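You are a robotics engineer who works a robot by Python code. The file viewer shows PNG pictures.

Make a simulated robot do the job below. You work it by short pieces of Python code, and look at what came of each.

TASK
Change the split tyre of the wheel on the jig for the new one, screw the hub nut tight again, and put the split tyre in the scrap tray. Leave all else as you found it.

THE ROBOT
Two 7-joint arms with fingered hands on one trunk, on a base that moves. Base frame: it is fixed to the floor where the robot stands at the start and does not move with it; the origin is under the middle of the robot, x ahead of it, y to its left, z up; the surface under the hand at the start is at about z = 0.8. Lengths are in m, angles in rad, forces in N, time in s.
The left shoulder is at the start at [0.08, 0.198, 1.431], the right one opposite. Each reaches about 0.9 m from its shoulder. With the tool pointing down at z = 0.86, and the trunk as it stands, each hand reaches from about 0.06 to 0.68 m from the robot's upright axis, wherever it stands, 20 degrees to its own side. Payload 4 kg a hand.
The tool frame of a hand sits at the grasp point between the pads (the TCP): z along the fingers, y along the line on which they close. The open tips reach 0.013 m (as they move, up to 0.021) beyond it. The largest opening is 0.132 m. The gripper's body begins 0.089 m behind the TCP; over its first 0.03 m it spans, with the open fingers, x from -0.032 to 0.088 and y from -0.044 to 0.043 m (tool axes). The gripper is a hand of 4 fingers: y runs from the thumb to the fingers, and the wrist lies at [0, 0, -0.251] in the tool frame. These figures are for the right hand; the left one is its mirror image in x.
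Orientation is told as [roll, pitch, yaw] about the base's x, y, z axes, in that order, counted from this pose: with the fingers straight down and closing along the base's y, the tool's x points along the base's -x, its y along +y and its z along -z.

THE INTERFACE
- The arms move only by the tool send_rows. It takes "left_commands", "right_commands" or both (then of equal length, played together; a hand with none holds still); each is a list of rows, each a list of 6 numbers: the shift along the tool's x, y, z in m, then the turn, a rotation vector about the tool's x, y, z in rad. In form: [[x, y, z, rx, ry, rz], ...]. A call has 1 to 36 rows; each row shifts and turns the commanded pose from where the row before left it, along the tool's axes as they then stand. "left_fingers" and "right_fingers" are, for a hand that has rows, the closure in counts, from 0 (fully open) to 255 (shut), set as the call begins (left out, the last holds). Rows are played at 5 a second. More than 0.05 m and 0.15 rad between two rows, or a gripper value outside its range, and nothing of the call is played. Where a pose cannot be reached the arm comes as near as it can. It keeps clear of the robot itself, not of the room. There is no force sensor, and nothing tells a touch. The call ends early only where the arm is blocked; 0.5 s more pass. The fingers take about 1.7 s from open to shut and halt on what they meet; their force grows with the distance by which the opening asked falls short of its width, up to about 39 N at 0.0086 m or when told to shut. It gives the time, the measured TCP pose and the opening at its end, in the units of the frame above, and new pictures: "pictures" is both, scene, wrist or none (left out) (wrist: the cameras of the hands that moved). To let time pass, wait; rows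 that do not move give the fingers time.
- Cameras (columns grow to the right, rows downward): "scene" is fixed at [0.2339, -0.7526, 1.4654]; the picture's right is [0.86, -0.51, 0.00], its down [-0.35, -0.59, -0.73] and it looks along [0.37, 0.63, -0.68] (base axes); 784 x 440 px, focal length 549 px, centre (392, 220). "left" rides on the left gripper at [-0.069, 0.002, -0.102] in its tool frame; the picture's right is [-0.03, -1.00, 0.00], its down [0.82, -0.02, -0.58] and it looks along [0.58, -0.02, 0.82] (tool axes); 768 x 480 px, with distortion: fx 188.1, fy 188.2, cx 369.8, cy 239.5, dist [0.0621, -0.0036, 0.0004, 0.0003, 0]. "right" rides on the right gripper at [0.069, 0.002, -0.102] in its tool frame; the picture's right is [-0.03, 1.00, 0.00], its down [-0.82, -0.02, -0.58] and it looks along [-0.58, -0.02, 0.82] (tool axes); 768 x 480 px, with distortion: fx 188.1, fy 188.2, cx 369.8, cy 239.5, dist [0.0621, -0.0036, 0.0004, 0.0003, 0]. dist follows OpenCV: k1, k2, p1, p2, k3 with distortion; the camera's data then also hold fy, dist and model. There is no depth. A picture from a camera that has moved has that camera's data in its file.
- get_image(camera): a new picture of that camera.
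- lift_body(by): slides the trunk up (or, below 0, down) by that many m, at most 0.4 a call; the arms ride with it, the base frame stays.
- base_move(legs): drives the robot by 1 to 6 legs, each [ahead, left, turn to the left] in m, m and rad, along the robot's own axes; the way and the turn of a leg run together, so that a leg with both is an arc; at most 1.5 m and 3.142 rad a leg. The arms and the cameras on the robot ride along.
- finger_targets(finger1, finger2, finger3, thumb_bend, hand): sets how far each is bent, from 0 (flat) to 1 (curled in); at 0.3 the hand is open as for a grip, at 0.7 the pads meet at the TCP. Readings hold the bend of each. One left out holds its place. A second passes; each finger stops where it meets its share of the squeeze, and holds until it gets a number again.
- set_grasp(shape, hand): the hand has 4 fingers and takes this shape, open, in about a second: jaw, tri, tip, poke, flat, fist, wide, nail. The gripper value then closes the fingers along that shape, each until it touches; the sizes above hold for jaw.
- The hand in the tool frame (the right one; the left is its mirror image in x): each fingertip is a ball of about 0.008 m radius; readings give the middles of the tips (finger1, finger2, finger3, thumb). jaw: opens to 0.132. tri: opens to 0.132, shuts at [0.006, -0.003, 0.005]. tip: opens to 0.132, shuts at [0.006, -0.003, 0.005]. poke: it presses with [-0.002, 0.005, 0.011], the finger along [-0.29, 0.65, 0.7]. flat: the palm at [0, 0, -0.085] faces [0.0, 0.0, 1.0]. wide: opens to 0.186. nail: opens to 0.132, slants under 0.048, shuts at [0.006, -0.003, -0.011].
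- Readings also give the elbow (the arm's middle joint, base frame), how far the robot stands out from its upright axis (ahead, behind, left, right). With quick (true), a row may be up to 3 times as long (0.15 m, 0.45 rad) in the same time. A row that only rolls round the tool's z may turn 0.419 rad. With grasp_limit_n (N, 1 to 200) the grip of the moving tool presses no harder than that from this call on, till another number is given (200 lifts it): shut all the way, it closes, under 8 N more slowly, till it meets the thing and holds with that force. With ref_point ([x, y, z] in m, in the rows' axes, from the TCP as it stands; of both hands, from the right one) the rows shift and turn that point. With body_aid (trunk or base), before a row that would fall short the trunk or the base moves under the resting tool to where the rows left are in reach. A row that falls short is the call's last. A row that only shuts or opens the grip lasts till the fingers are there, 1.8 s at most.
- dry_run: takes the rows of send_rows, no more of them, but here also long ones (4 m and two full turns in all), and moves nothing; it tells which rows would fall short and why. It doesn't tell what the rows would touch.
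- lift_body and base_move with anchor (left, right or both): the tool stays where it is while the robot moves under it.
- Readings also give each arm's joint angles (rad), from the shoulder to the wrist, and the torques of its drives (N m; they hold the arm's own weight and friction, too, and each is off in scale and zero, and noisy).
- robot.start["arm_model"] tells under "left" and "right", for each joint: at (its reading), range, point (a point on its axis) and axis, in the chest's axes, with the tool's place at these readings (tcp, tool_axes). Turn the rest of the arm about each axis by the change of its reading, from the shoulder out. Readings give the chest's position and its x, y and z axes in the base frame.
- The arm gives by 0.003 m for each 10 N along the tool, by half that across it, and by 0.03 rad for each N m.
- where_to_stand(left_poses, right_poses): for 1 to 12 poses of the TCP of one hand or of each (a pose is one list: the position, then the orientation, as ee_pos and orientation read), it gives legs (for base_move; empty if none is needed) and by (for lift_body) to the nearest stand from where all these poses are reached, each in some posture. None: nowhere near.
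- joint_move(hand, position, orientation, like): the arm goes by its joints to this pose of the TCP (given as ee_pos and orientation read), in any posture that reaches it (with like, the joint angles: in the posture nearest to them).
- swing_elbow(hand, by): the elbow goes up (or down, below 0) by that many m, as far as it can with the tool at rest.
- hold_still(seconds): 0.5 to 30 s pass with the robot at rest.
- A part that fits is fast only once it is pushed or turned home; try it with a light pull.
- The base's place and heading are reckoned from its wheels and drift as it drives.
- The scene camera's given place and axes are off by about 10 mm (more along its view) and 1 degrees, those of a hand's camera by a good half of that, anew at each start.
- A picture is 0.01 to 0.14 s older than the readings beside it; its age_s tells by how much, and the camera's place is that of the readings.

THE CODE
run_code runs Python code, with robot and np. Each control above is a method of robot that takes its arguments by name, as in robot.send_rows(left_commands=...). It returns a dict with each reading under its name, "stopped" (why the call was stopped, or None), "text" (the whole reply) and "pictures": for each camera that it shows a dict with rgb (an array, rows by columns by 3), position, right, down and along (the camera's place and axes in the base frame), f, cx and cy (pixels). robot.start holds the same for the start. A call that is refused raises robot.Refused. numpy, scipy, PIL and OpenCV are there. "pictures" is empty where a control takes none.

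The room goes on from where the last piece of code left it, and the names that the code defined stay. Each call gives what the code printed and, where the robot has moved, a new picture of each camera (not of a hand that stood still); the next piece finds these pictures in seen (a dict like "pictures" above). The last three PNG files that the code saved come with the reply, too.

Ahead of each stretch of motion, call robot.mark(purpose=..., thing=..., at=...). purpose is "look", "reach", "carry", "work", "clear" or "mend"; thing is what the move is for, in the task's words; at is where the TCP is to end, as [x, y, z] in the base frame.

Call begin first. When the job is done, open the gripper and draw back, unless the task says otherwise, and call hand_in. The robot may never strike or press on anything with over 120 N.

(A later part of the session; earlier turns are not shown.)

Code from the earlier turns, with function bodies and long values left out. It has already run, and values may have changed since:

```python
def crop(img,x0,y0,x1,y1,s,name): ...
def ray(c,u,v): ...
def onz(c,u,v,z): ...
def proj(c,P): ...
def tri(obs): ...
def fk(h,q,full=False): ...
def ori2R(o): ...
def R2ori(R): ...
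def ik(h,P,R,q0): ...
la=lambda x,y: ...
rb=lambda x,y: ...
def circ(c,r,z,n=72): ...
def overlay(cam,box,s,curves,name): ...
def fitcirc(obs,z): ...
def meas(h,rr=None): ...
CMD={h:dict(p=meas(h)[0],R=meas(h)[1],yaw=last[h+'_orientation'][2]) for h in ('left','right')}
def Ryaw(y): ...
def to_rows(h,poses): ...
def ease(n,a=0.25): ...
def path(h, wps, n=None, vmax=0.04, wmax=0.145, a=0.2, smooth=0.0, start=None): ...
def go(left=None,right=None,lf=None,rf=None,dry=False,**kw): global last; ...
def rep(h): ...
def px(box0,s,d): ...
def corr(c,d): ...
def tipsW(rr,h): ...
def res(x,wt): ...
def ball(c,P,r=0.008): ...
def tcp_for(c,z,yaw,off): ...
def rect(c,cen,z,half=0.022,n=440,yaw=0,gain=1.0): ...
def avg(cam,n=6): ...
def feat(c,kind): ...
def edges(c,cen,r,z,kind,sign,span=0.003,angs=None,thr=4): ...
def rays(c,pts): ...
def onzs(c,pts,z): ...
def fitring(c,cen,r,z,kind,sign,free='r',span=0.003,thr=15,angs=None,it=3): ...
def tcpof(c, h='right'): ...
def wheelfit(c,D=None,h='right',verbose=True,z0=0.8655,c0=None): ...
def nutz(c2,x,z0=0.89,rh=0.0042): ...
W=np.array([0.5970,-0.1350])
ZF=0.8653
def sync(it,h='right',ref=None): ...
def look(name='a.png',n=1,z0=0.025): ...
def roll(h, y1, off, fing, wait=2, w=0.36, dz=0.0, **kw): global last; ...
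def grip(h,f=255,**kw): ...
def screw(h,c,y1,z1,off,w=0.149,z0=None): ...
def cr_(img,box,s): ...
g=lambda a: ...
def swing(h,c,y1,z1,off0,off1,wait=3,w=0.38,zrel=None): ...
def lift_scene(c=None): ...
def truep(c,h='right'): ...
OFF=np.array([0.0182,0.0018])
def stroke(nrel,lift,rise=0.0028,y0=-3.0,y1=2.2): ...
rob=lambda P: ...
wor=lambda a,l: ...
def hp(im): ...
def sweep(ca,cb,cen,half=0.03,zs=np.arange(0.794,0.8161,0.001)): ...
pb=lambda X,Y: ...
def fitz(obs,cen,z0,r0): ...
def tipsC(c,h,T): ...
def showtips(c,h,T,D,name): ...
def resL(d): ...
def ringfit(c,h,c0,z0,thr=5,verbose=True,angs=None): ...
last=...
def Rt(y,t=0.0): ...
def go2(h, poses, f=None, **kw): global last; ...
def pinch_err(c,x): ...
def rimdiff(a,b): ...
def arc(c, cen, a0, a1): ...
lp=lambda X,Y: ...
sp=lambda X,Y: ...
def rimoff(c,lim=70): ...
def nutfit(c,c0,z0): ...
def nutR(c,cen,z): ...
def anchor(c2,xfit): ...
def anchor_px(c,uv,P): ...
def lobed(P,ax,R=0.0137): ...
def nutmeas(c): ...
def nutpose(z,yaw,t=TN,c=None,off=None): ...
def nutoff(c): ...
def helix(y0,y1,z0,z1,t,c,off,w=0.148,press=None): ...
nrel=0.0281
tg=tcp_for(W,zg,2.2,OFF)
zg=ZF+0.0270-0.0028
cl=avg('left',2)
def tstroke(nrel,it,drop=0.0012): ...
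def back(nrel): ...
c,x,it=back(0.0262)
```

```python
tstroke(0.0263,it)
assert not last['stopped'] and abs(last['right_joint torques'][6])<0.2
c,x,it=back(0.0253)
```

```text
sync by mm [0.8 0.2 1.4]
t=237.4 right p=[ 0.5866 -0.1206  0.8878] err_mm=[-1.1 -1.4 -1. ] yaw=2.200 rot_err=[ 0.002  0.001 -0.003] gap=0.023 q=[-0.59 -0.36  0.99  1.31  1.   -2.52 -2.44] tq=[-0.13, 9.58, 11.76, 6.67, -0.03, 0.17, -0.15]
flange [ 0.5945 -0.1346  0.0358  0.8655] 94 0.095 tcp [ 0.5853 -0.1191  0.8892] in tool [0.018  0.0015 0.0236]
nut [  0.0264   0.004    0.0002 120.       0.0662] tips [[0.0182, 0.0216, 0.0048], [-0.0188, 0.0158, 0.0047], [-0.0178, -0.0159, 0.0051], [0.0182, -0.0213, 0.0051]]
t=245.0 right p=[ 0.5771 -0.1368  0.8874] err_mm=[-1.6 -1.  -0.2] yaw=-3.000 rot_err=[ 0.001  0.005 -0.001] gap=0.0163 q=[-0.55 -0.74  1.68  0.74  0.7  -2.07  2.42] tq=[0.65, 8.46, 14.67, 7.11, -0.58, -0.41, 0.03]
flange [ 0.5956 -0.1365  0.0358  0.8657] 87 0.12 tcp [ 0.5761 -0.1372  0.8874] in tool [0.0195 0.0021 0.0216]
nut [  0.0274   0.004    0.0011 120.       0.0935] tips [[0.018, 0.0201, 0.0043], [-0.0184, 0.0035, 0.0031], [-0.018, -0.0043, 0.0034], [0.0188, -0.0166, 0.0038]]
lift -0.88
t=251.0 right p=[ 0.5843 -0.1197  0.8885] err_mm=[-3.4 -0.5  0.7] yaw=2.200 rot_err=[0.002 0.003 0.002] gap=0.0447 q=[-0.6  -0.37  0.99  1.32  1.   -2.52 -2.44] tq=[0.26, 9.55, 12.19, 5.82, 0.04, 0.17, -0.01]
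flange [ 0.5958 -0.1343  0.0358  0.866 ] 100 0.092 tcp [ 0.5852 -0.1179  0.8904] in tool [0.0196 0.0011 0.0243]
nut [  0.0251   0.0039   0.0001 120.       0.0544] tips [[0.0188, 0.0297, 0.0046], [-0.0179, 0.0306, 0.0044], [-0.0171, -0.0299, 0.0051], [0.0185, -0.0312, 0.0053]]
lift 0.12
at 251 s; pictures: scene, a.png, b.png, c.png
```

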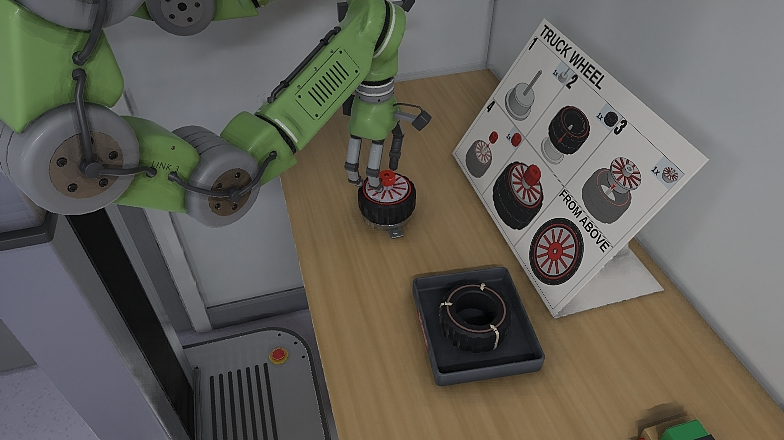

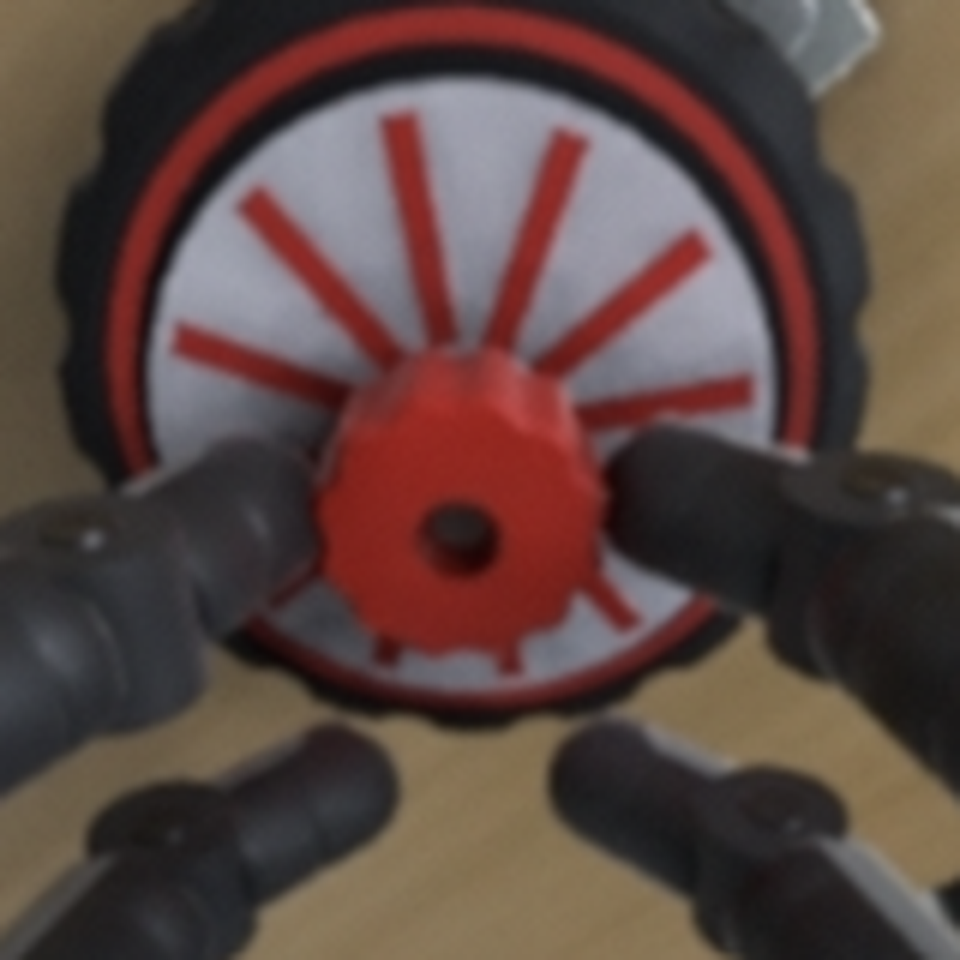

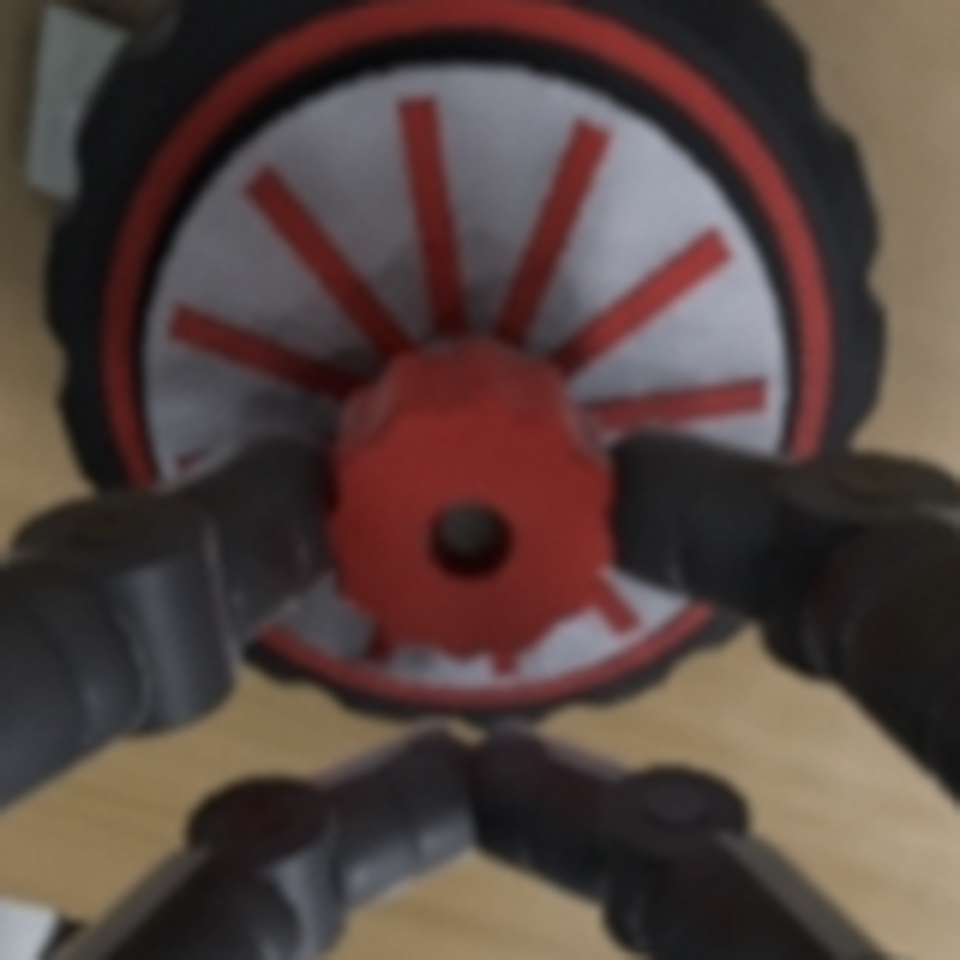

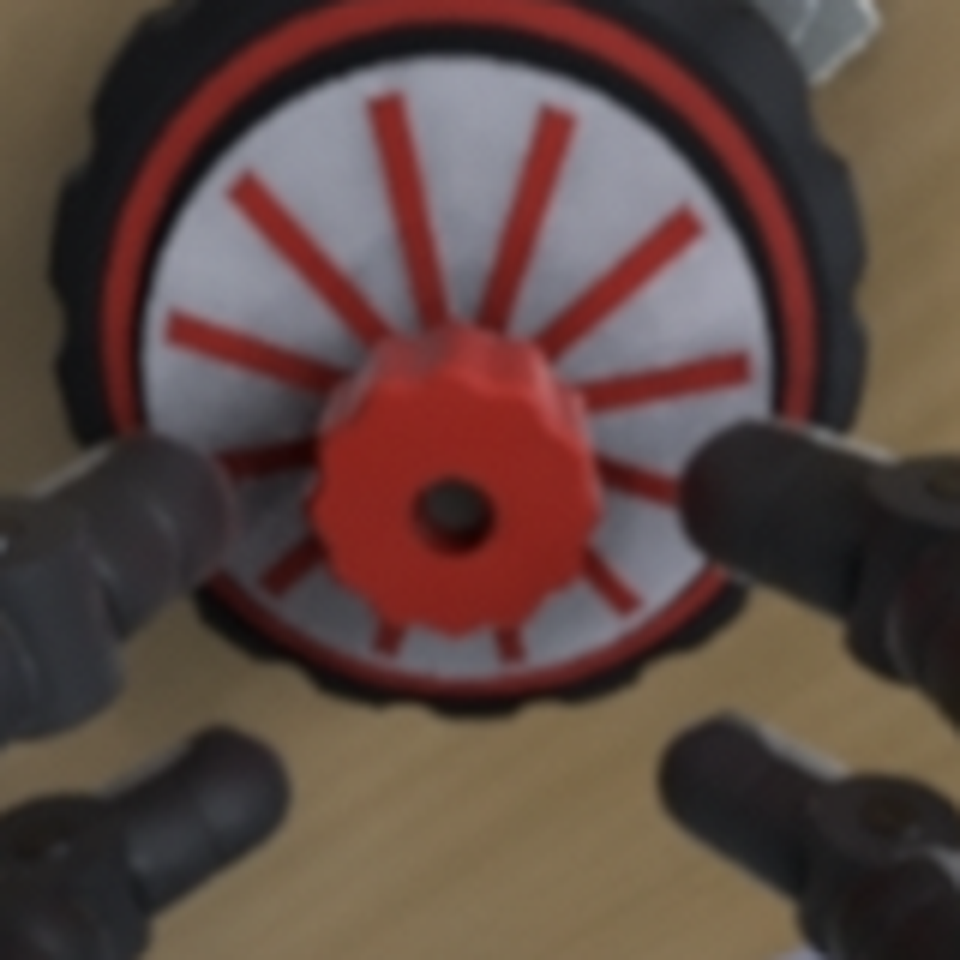

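```python
sync(it);nrel=0.0251;zg=ZF+nrel-0.0028;tg=tcp_for(W,zg,2.2,OFF)
robot.mark(purpose="work",thing="screw the hub nut tight",at=list(tcp_for(W,zg-0.0008,-1.5,OFF)))
go(right=[(tg,2.2)]*4,rf=255)
c,x,it=look(n=1,z0=nrel,name='a.png')
go(right=screw('right',W,-0.4,zg-0.0005,OFF))
c,x,it=look(n=2,z0=nrel,name='b.png');print('lift',lift_scene())
```

```text
sync by mm [-1.4  0.7  1.8]
t=252.3 right p=[ 0.5851 -0.1214  0.8872] err_mm=[-2.6 -2.2 -0.4] yaw=2.200 rot_err=[ 0.004  0.002 -0.   ] gap=0.0219 q=[-0.59 -0.36  0.98  1.32  1.   -2.51 -2.45] tq=[-0.29, 8.72, 11.56, 6.4, -0.07, 0.2, -0.08]
flange [ 0.5959 -0.1359  0.0358  0.8642] 90 0.113 tcp [ 0.5867 -0.1205  0.8869] in tool [0.0179 0.0016 0.0226]
nut [  0.0253   0.0039   0.0002 120.       0.0663] tips [[0.0183, 0.0218, 0.0056], [-0.018, 0.0144, 0.0048], [-0.0176, -0.0152, 0.0039], [0.0194, -0.0223, 0.0064]]
t=256.7 right p=[ 0.6098 -0.144   0.8866] err_mm=[-3.3 -0.3 -0.5] yaw=-0.400 rot_err=[0.007 0.002 0.001] gap=0.0179 q=[-0.51 -0.49  1.39  0.87  0.79 -2.21 -0.14] tq=[2.39, 10.69, 13.58, 6.8, -1.53, -0.25, -0.09]
flange [ 0.5985 -0.1338  0.0358  0.8649] 91 0.184 tcp [ 0.6103 -0.1421  0.886 ] in tool [0.014  0.0029 0.0212]
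nut [  0.0282   0.0038   0.0002 120.       0.1154] tips [[0.0181, 0.0191, 0.0037], [-0.0185, 0.0036, 0.0026], [-0.0182, -0.0032, 0.0026], [0.0182, -0.0158, 0.0029]]
lift 0.55
at 257 s; pictures: scene, right, a.png, b.png
```

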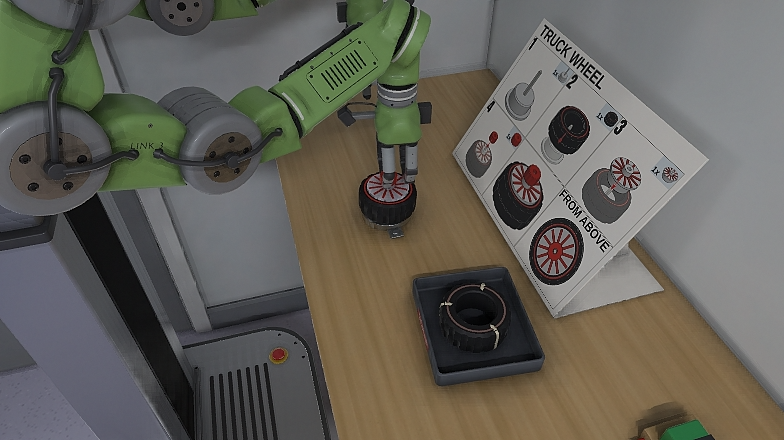

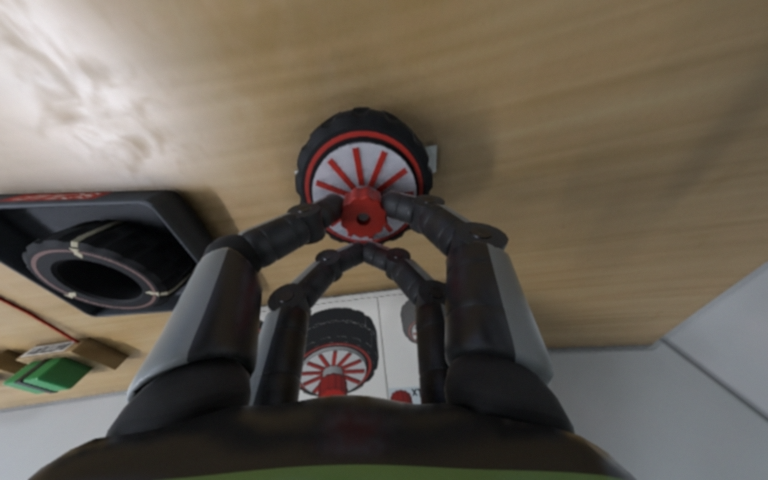

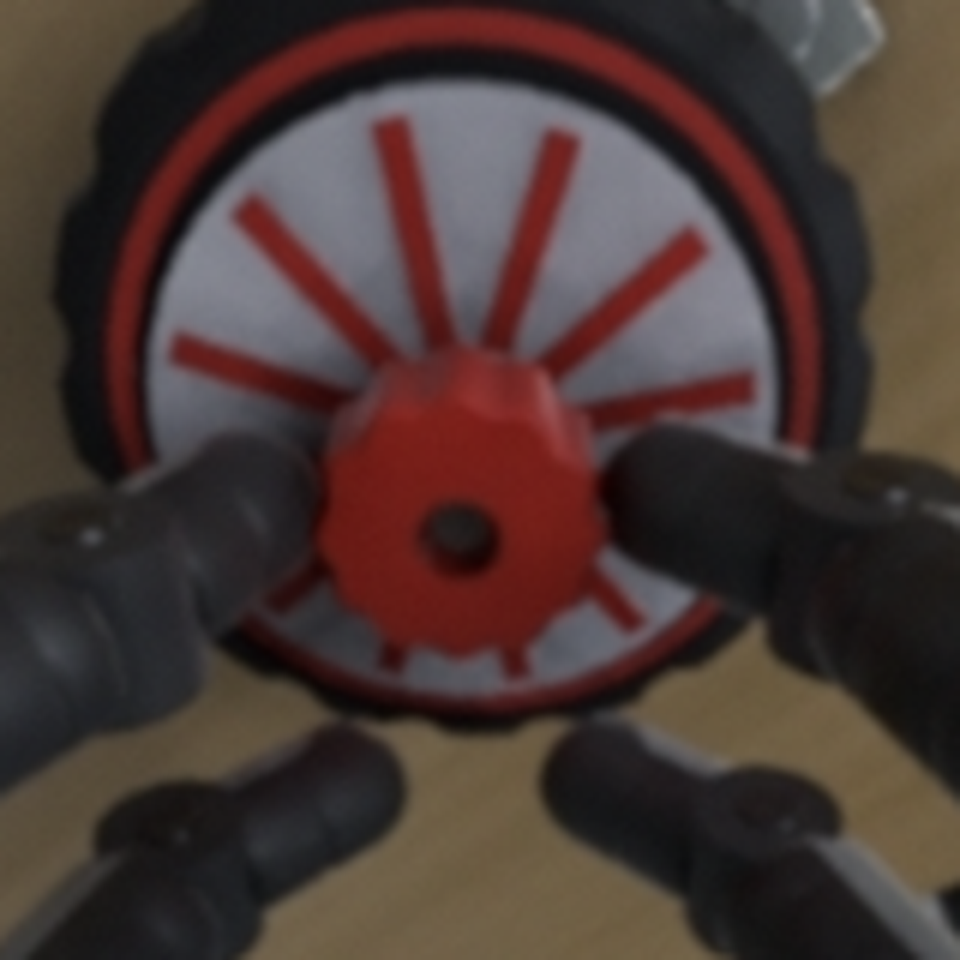

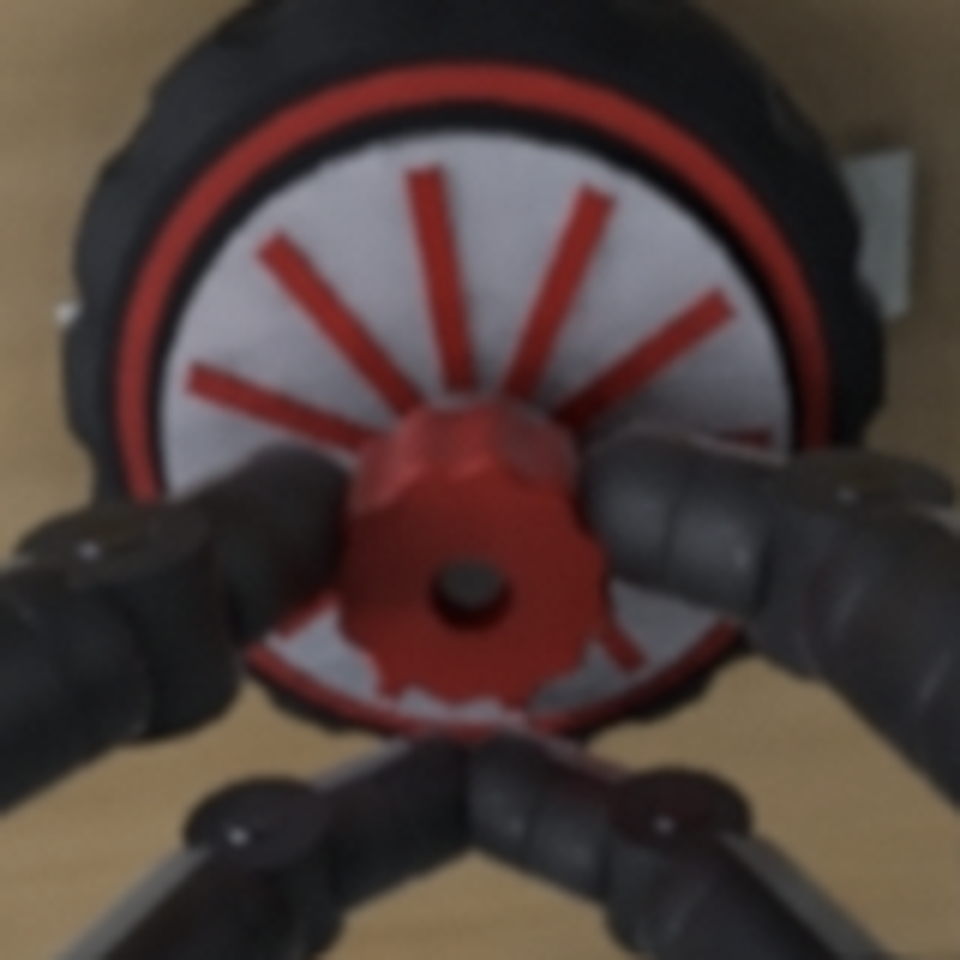

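```python
robot.mark(purpose="mend",thing="hub nut, centre the pinch again",at=list(CMD['right']['p']))
go(right=[(CMD['right']['p'].copy(),CMD['right']['yaw'])]*2,rf=175)
c,x,it=look(n=2,z0=0.0247,name='a.png');print('lift',lift_scene())
cl=avg('left',2);crop(cl['rgb'],580,180,720,280,6,'b.png')
```

```text
t=258.4 right p=[ 0.6116 -0.1451  0.8857] err_mm=[-1.5 -1.4 -1.4] yaw=-0.400 rot_err=[0.003 0.002 0.001] gap=0.0413 q=[-0.51 -0.48  1.38  0.87  0.78 -2.21 -0.14] tq=[-0.19, 9.18, 13.23, 6.36, -0.03, 0.06, -0.04]
flange [ 0.5959 -0.1341  0.0358  0.8652] 102 0.066 tcp [ 0.6114 -0.1464  0.8863] in tool [0.019  0.0053 0.0211]
nut [  0.0251   0.0039   0.0001 120.       0.0839] tips [[0.0187, 0.0288, 0.0049], [-0.0182, 0.0277, 0.005], [-0.0176, -0.0288, 0.0053], [0.0185, -0.0289, 0.0057]]
lift 0.06
at 258 s; pictures: scene, right, a.png, b.png
```

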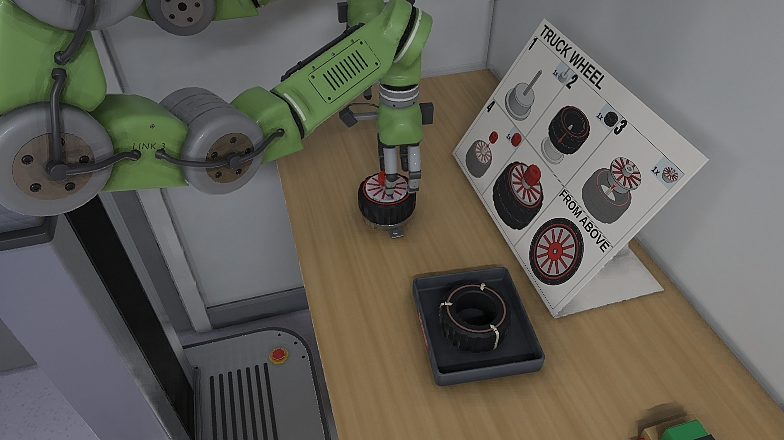

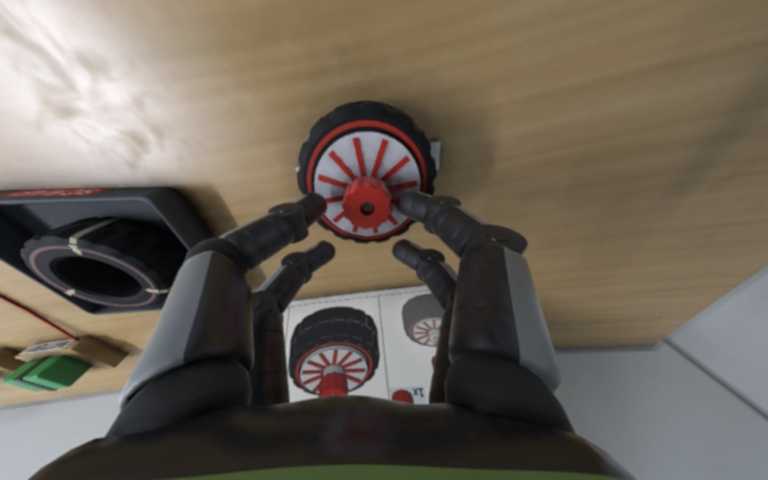

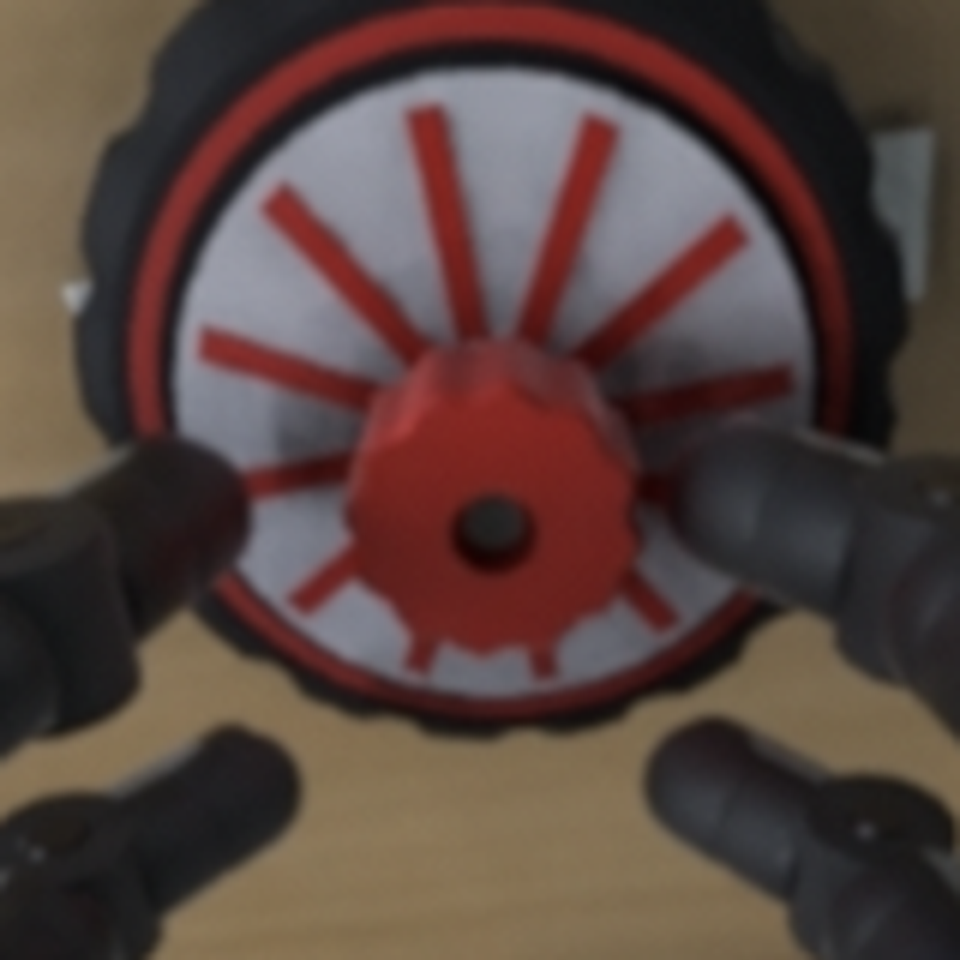

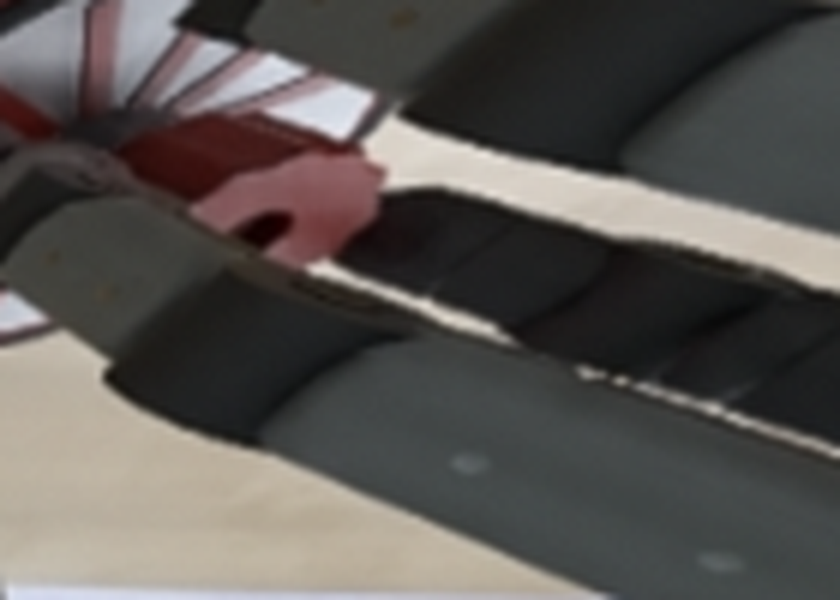

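```python
p_before=CMD['right']['p'].copy();sync(it);dcor=(p_before-CMD['right']['p'])[:2]
zg=ZF+0.0248-0.0028
def cen(y): return W-dcor*np.clip((-0.4-y)/2.6,0,1)*0.8
def turn(y1,z1):
    y0=CMD['right']['yaw'];z0=CMD['right']['p'][2];D=abs(y1-y0);n=max(2,int(np.ceil(D/0.125)))
    U=np.arange(1,n+1)/n
    return [(tcp_for(cen(y0+(y1-y0)*u),z0+(z1-z0)*u,y0+(y1-y0)*u,OFF),y0+(y1-y0)*u) for u in U]
tg=tcp_for(W,zg,-0.4,OFF)
robot.mark(purpose="work",thing="screw the hub nut tight",at=list(tcp_for(W,zg-0.0004,-2.4,OFF)))
go(right=[(tg,-0.4)]*4,rf=255)
c,x,it=look(n=1,z0=0.025,name='a.png')
go(right=turn(-1.4,zg-0.0002))
c,x,it=look(n=2,z0=0.025,name='b.png');print('lift',lift_scene())
```

```text
sync by mm [-0.6 -3.5 -0.7]
t=259.7 right p=[ 0.613  -0.1413  0.8865] err_mm=[-0.1  2.4 -0.8] yaw=-0.400 rot_err=[0.003 0.003 0.001] gap=0.0232 q=[-0.52 -0.48  1.38  0.86  0.79 -2.21 -0.13] tq=[-0.1, 8.8, 13.2, 6.78, 0.0, 0.12, -0.02]
flange [ 0.5962 -0.1324  0.0358  0.8649] 95 0.059 tcp [ 0.6126 -0.1404  0.887 ] in tool [0.0182 0.0009 0.0221]
nut [  0.025    0.0038   0.0001 120.       0.107 ] tips [[0.0177, 0.0219, 0.005], [-0.0178, 0.0129, 0.0062], [-0.0187, -0.0135, 0.0051], [0.0172, -0.0229, 0.0055]]
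t=261.7 right p=[ 0.5983 -0.1544  0.8868] err_mm=[ 0.2 -0.1 -0.3] yaw=-1.400 rot_err=[-0.005 -0.003 -0.001] gap=0.0186 q=[-0.5  -0.62  1.56  0.77  0.72 -2.12  0.79] tq=[0.11, 8.49, 14.09, 6.41, -0.18, -0.01, -0.02]
flange [ 0.5972 -0.1344  0.0358  0.8648] 96 0.094 tcp [ 0.5987 -0.1528  0.8867] in tool [0.0185 0.0016 0.0218]
nut [  0.026    0.004    0.0001 120.       0.1329] tips [[0.0174, 0.0185, 0.0039], [-0.018, 0.0032, 0.0046], [-0.0183, -0.006, 0.0029], [0.0182, -0.0183, 0.0031]]
lift -0.64
at 262 s; pictures: scene, right, a.png, b.png
```

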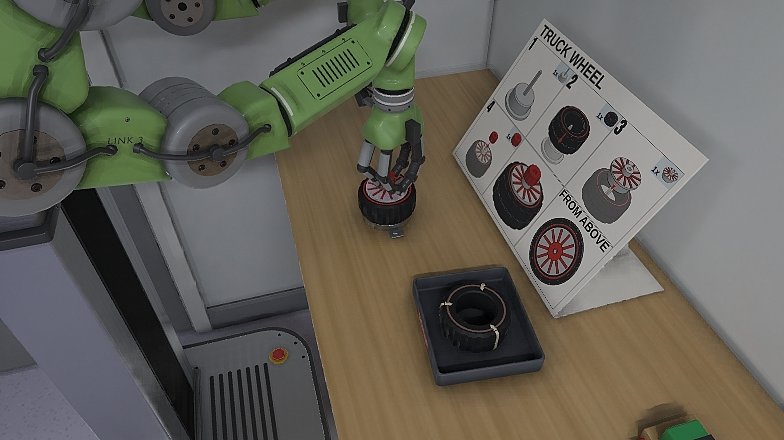

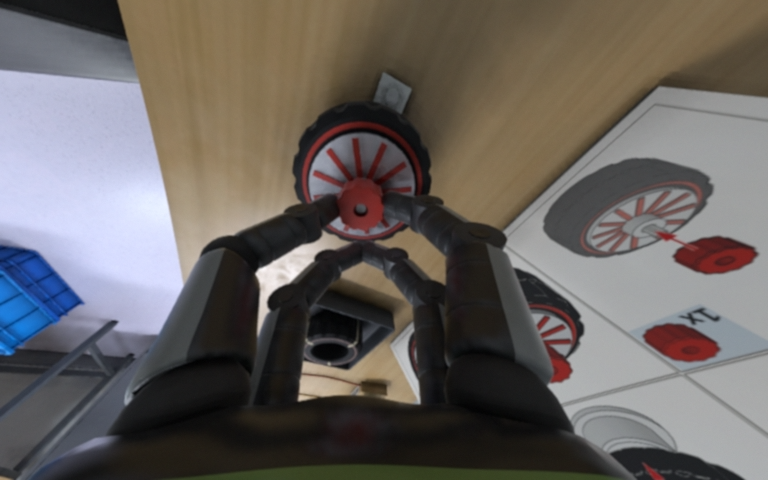

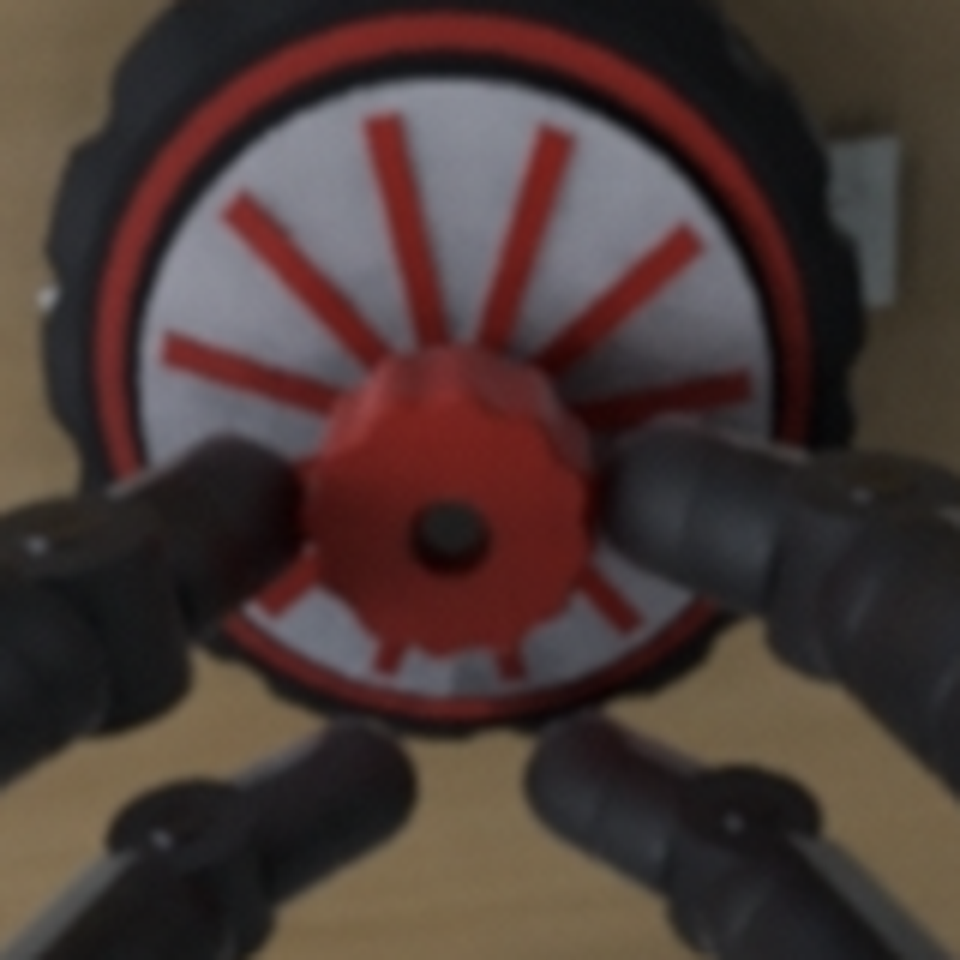

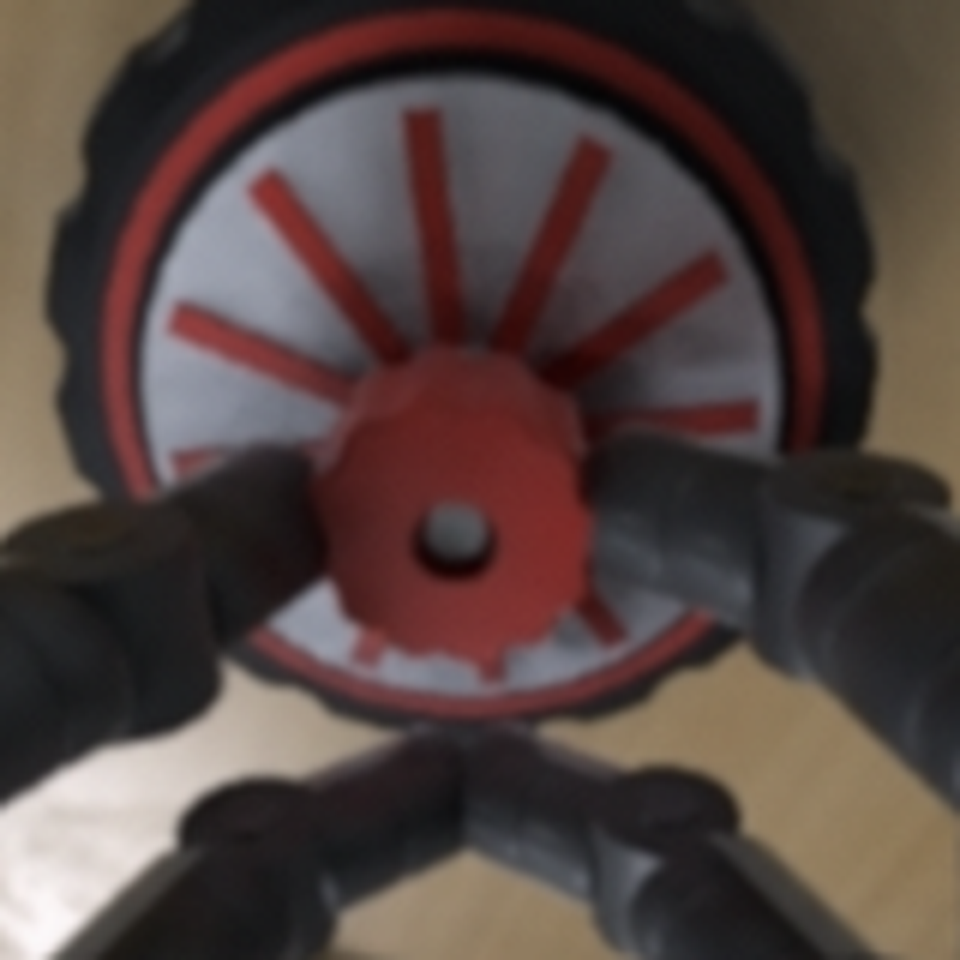

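```python
robot.mark(purpose="work",thing="screw the hub nut tight",at=list(tcp_for(W,zg-0.0005,-3.0,OFF)))
for y1,dz,nm in ((-2.2,0.0004,'a.png'),(-3.0,0.0006,'b.png')):
    go(right=turn(y1,zg-dz))
    c,x,it=look(n=1,z0=0.025,name=nm)
    if abs(last['right_joint torques'][6]+0.04)>0.15 or last['stopped']: break
print('lift',lift_scene())
```

```text
t=263.5 right p=[ 0.5846 -0.1498  0.8874] err_mm=[0.1 0.8 0.5] yaw=-2.200 rot_err=[-0.    -0.002 -0.001] gap=0.0186 q=[-0.52 -0.72  1.68  0.71  0.69 -2.05  1.58] tq=[0.33, 7.58, 13.59, 6.77, 0.17, 0.01, -0.06]
flange [ 0.5976 -0.1357  0.0358  0.8662] 97 0.08 tcp [ 0.5855 -0.1494  0.8874] in tool [0.0181 0.0017 0.0212]
nut [  0.0249   0.0039   0.0003 120.       0.0962] tips [[0.0174, 0.0185, 0.0039], [-0.018, 0.0032, 0.0046], [-0.0183, -0.006, 0.0029], [0.0182, -0.0183, 0.0031]]
t=265.5 right p=[ 0.5774 -0.1368  0.8866] err_mm=[-0.8  1.8 -0.1] yaw=-3.000 rot_err=[ 0.001 -0.002  0.003] gap=0.0186 q=[-0.56 -0.74  1.68  0.73  0.69 -2.05  2.41] tq=[-0.95, 8.12, 13.57, 6.74, 0.46, 0.28, 0.0]
flange [ 0.5967 -0.1356  0.0358  0.8655] 88 0.071 tcp [ 0.5784 -0.1363  0.8865] in tool [0.0182 0.0019 0.0209]
nut [  0.0254   0.0039   0.0004 120.       0.0922] tips [[0.0174, 0.0185, 0.0039], [-0.018, 0.0032, 0.0046], [-0.0183, -0.006, 0.0029], [0.0182, -0.0183, 0.0031]]
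lift 0.96
at 265 s; pictures: scene, right, a.png, b.png
```

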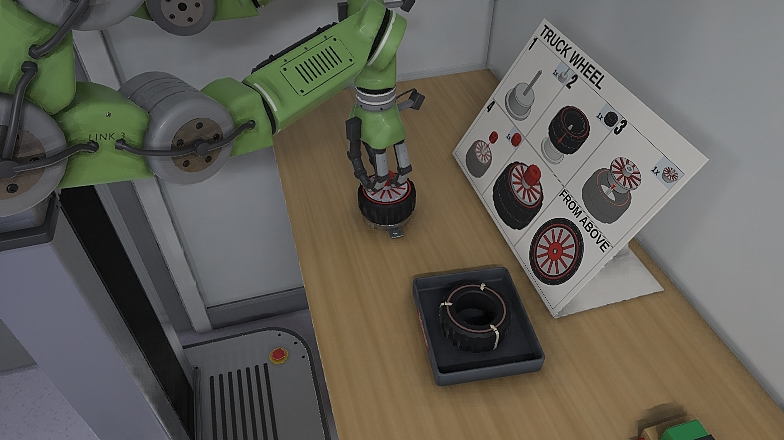

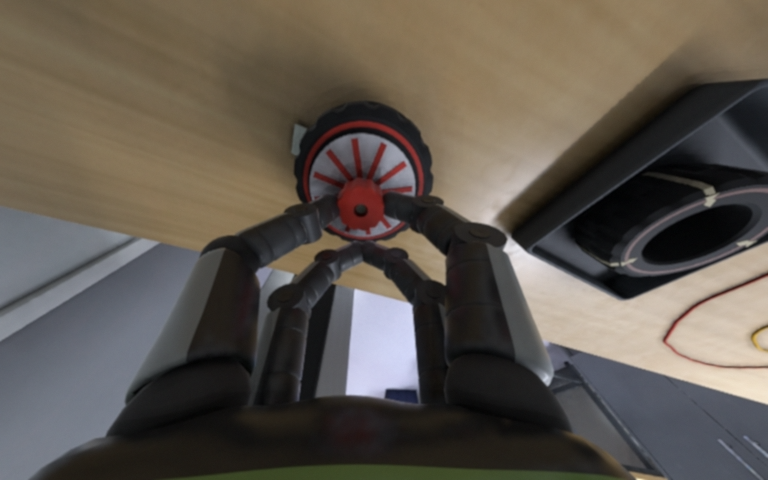

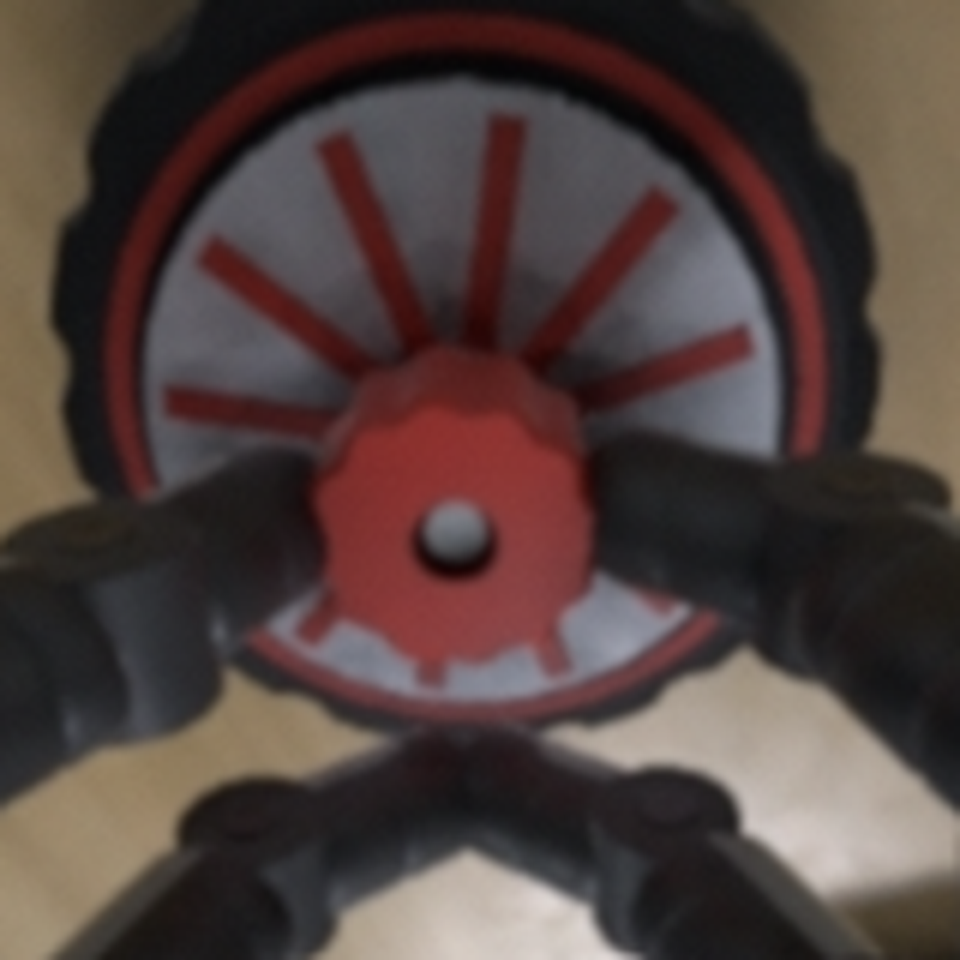

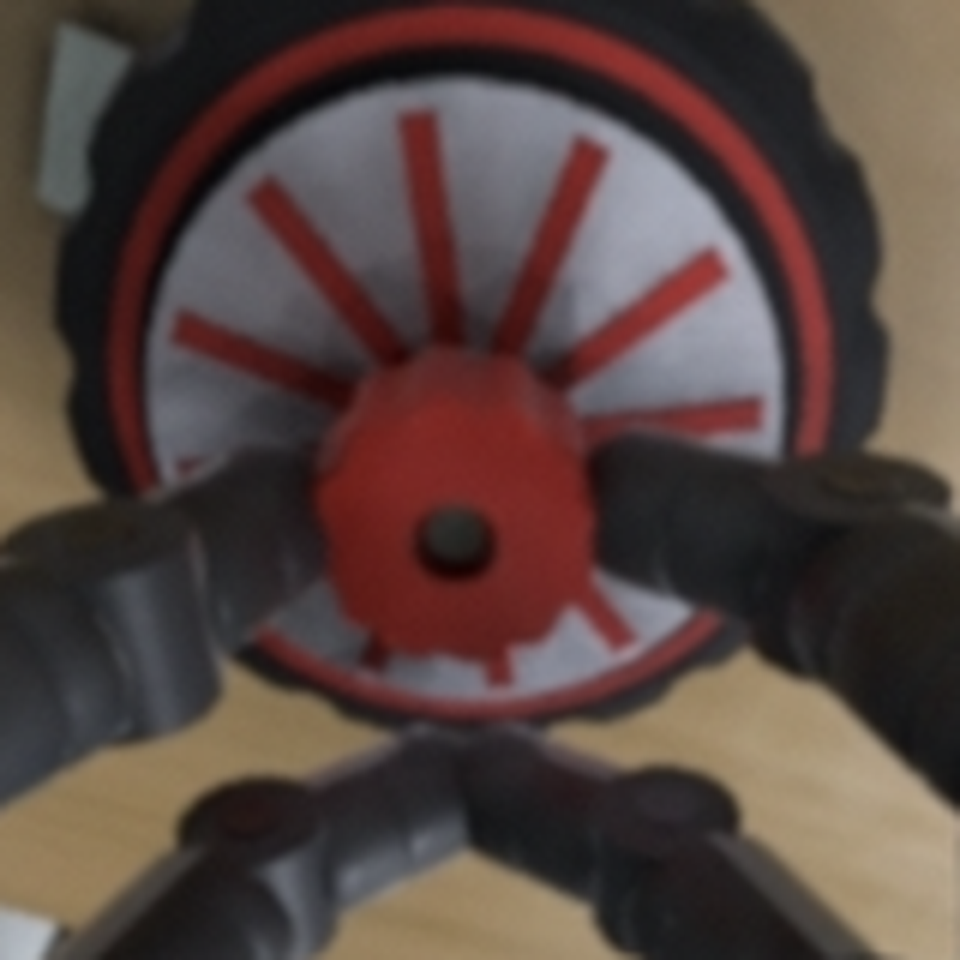

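```python
c,x,it=back(0.0243)
cl=avg('left',2);crop(cl['rgb'],580,180,720,280,6,'b.png')
```

```text
t=271.3 right p=[ 0.5868 -0.1188  0.8862] err_mm=[-0.9  0.4 -0.6] yaw=2.200 rot_err=[-0.005 -0.002  0.002] gap=0.0465 q=[-0.6  -0.36  0.99  1.3   0.98 -2.49 -2.45] tq=[-0.11, 8.9, 12.05, 6.02, -0.06, 0.09, 0.01]
flange [ 0.5962 -0.135   0.0358  0.865 ] 101 0.082 tcp [ 0.5883 -0.1168  0.8874] in tool [0.0193 0.0044 0.0225]
nut [  0.0247   0.0038   0.     120.       0.0969] tips [[0.0182, 0.0306, 0.0048], [-0.0177, 0.0304, 0.0054], [-0.0179, -0.0307, 0.0051], [0.0181, -0.0312, 0.0043]]
lift -0.03
at 271 s; pictures: scene, right, c.png, b.png
```

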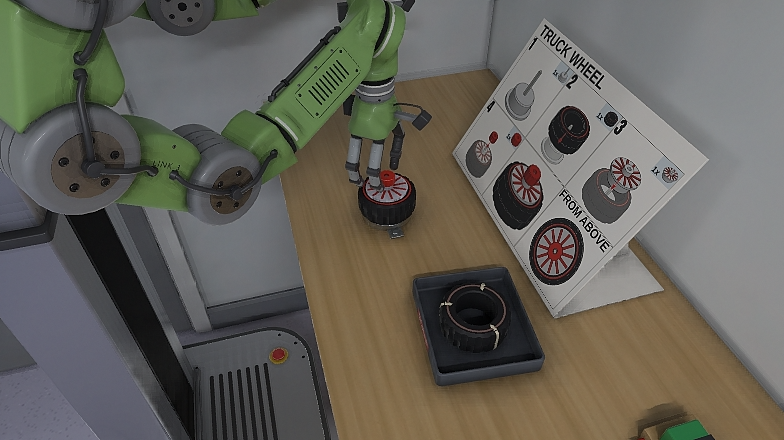

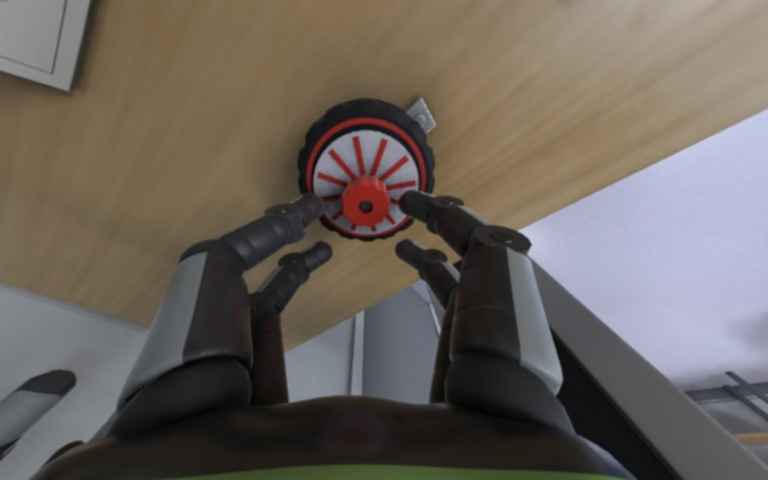

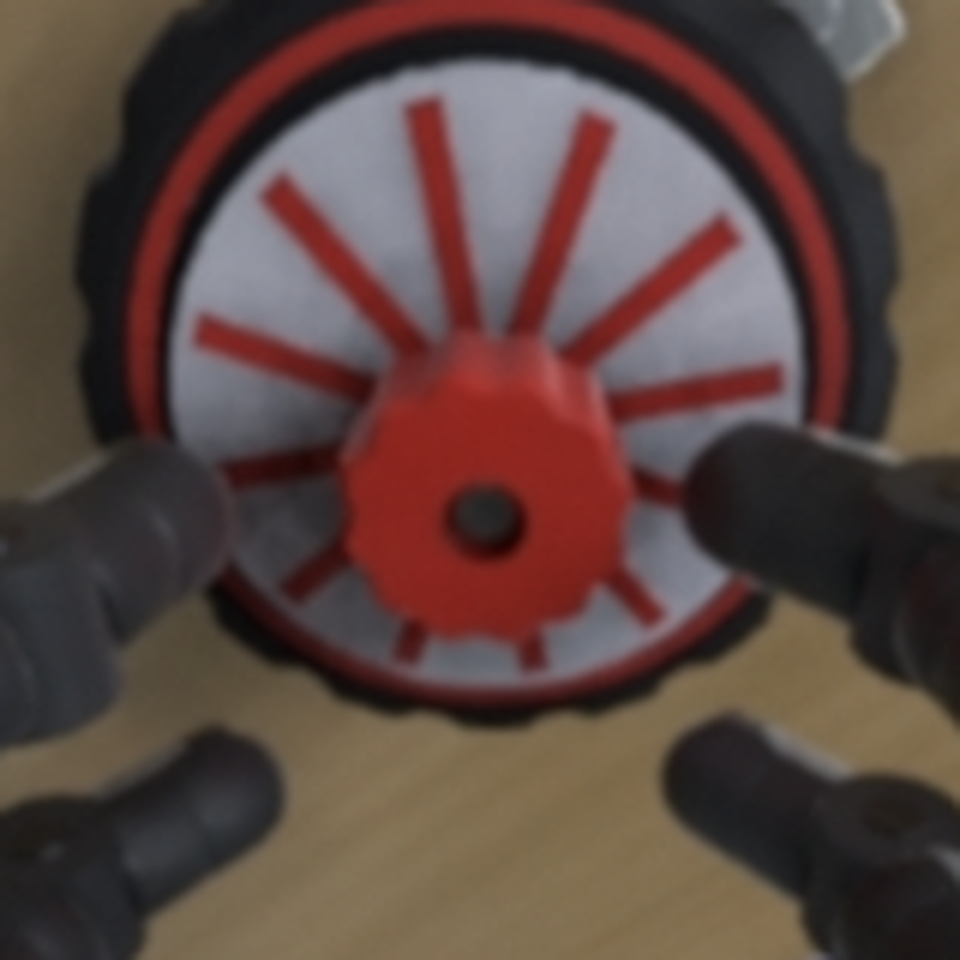

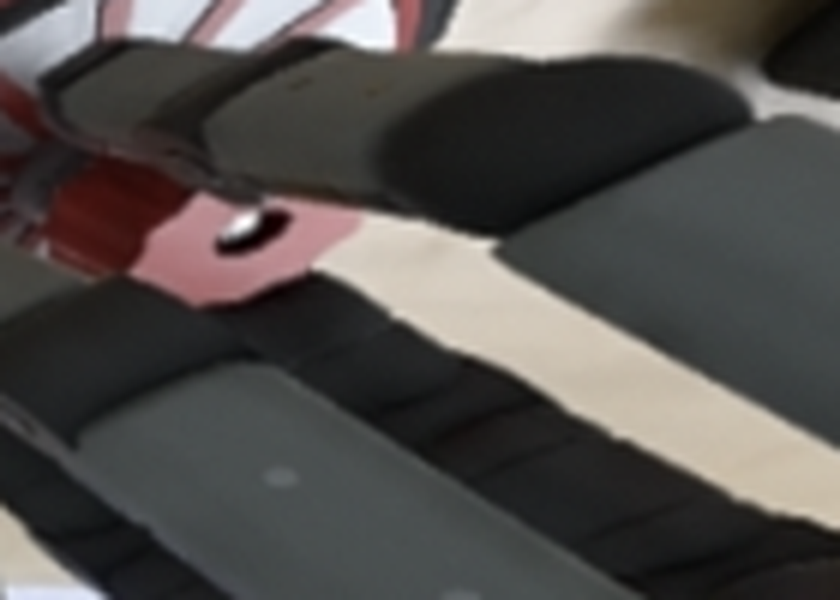

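```python
sync(it);zg=ZF+0.0244-0.0028
def cen(y): return W+0.7*dcor*np.interp(y,[-3.0,-0.4,2.2],[0.1,1,0])
tg=tcp_for(W,zg,2.2,OFF)
robot.mark(purpose="work",thing="screw the hub nut tight",at=list(tcp_for(W,zg-0.0004,0.0,OFF)))
go(right=[(tg,2.2)]*5,rf=255)
c,x,it=look(n=1,z0=0.025,name='a.png')
PIC=[c]
for y1,dz,nm in ((1.2,0.0002,'b.png'),(0.2,0.0004,'c.png')):
    go(right=turn(y1,zg-dz))
    c,x,it=look(n=1,z0=0.025,name=nm);PIC.append(c)
    if abs(last['right_joint torques'][6]+0.04)>0.13 or last['stopped'] or abs(it[0]-0.0182)>0.003: break
print('lift',lift_scene())
```

```text
sync by mm [1.5 2.4 1. ]
t=272.8 right p=[ 0.5867 -0.1212  0.8871] err_mm=[-1.  -2.   0.2] yaw=2.200 rot_err=[-0.003 -0.003 -0.004] gap=0.0223 q=[-0.6  -0.37  0.99  1.31  0.98 -2.49 -2.46] tq=[-0.21, 8.49, 11.9, 6.42, -0.01, 0.13, -0.03]
flange [ 0.5959 -0.1359  0.0358  0.8647] 96 0.113 tcp [ 0.5875 -0.1201  0.8864] in tool [0.0177 0.0024 0.0218]
nut [  0.0245   0.0039   0.     120.       0.0818] tips [[0.0184, 0.0239, 0.0051], [-0.0177, 0.0125, 0.005], [-0.0181, -0.0152, 0.0053], [0.0186, -0.0212, 0.005]]
t=275.2 right p=[ 0.6024 -0.1185  0.8849] err_mm=[-3.  -0.8 -1.8] yaw=1.200 rot_err=[ 0.    -0.002  0.003] gap=0.0158 q=[-0.59 -0.39  1.14  1.11  0.88 -2.36 -1.57] tq=[-0.68, 9.81, 13.21, 6.22, 0.33, 0.36, 0.08]
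flange [ 0.5952 -0.1349  0.0358  0.8652] 78 0.098 tcp [ 0.6041 -0.118   0.8859] in tool [0.019  0.0023 0.0207]
nut [  0.0251   0.0038   0.0004 120.       0.0806] tips [[0.0181, 0.0197, 0.0045], [-0.0186, 0.004, 0.0048], [-0.0185, -0.0049, 0.0038], [0.0189, -0.0165, 0.004]]
t=277.2 right p=[ 0.6127 -0.1325  0.8846] err_mm=[-2.8 -1.2 -1.9] yaw=0.200 rot_err=[ 0.003 -0.003  0.009] gap=0.0158 q=[-0.54 -0.44  1.3   0.94  0.81 -2.25 -0.69] tq=[-1.08, 8.99, 13.23, 6.53, 0.28, 0.31, 0.19]
flange [ 0.5964 -0.1331  0.0358  0.8657] 87 0.069 tcp [ 0.6148 -0.1316  0.8864] in tool [0.0184 0.0023 0.0207]
nut [  0.0243   0.0038   0.0003 120.       0.0824] tips [[0.0181, 0.0197, 0.0045], [-0.0186, 0.004, 0.0048], [-0.0185, -0.0049, 0.0038], [0.018, -0.0165, 0.0041]]
lift 0.46
at 277 s; pictures: scene, right, a.png, b.png, c.png
```

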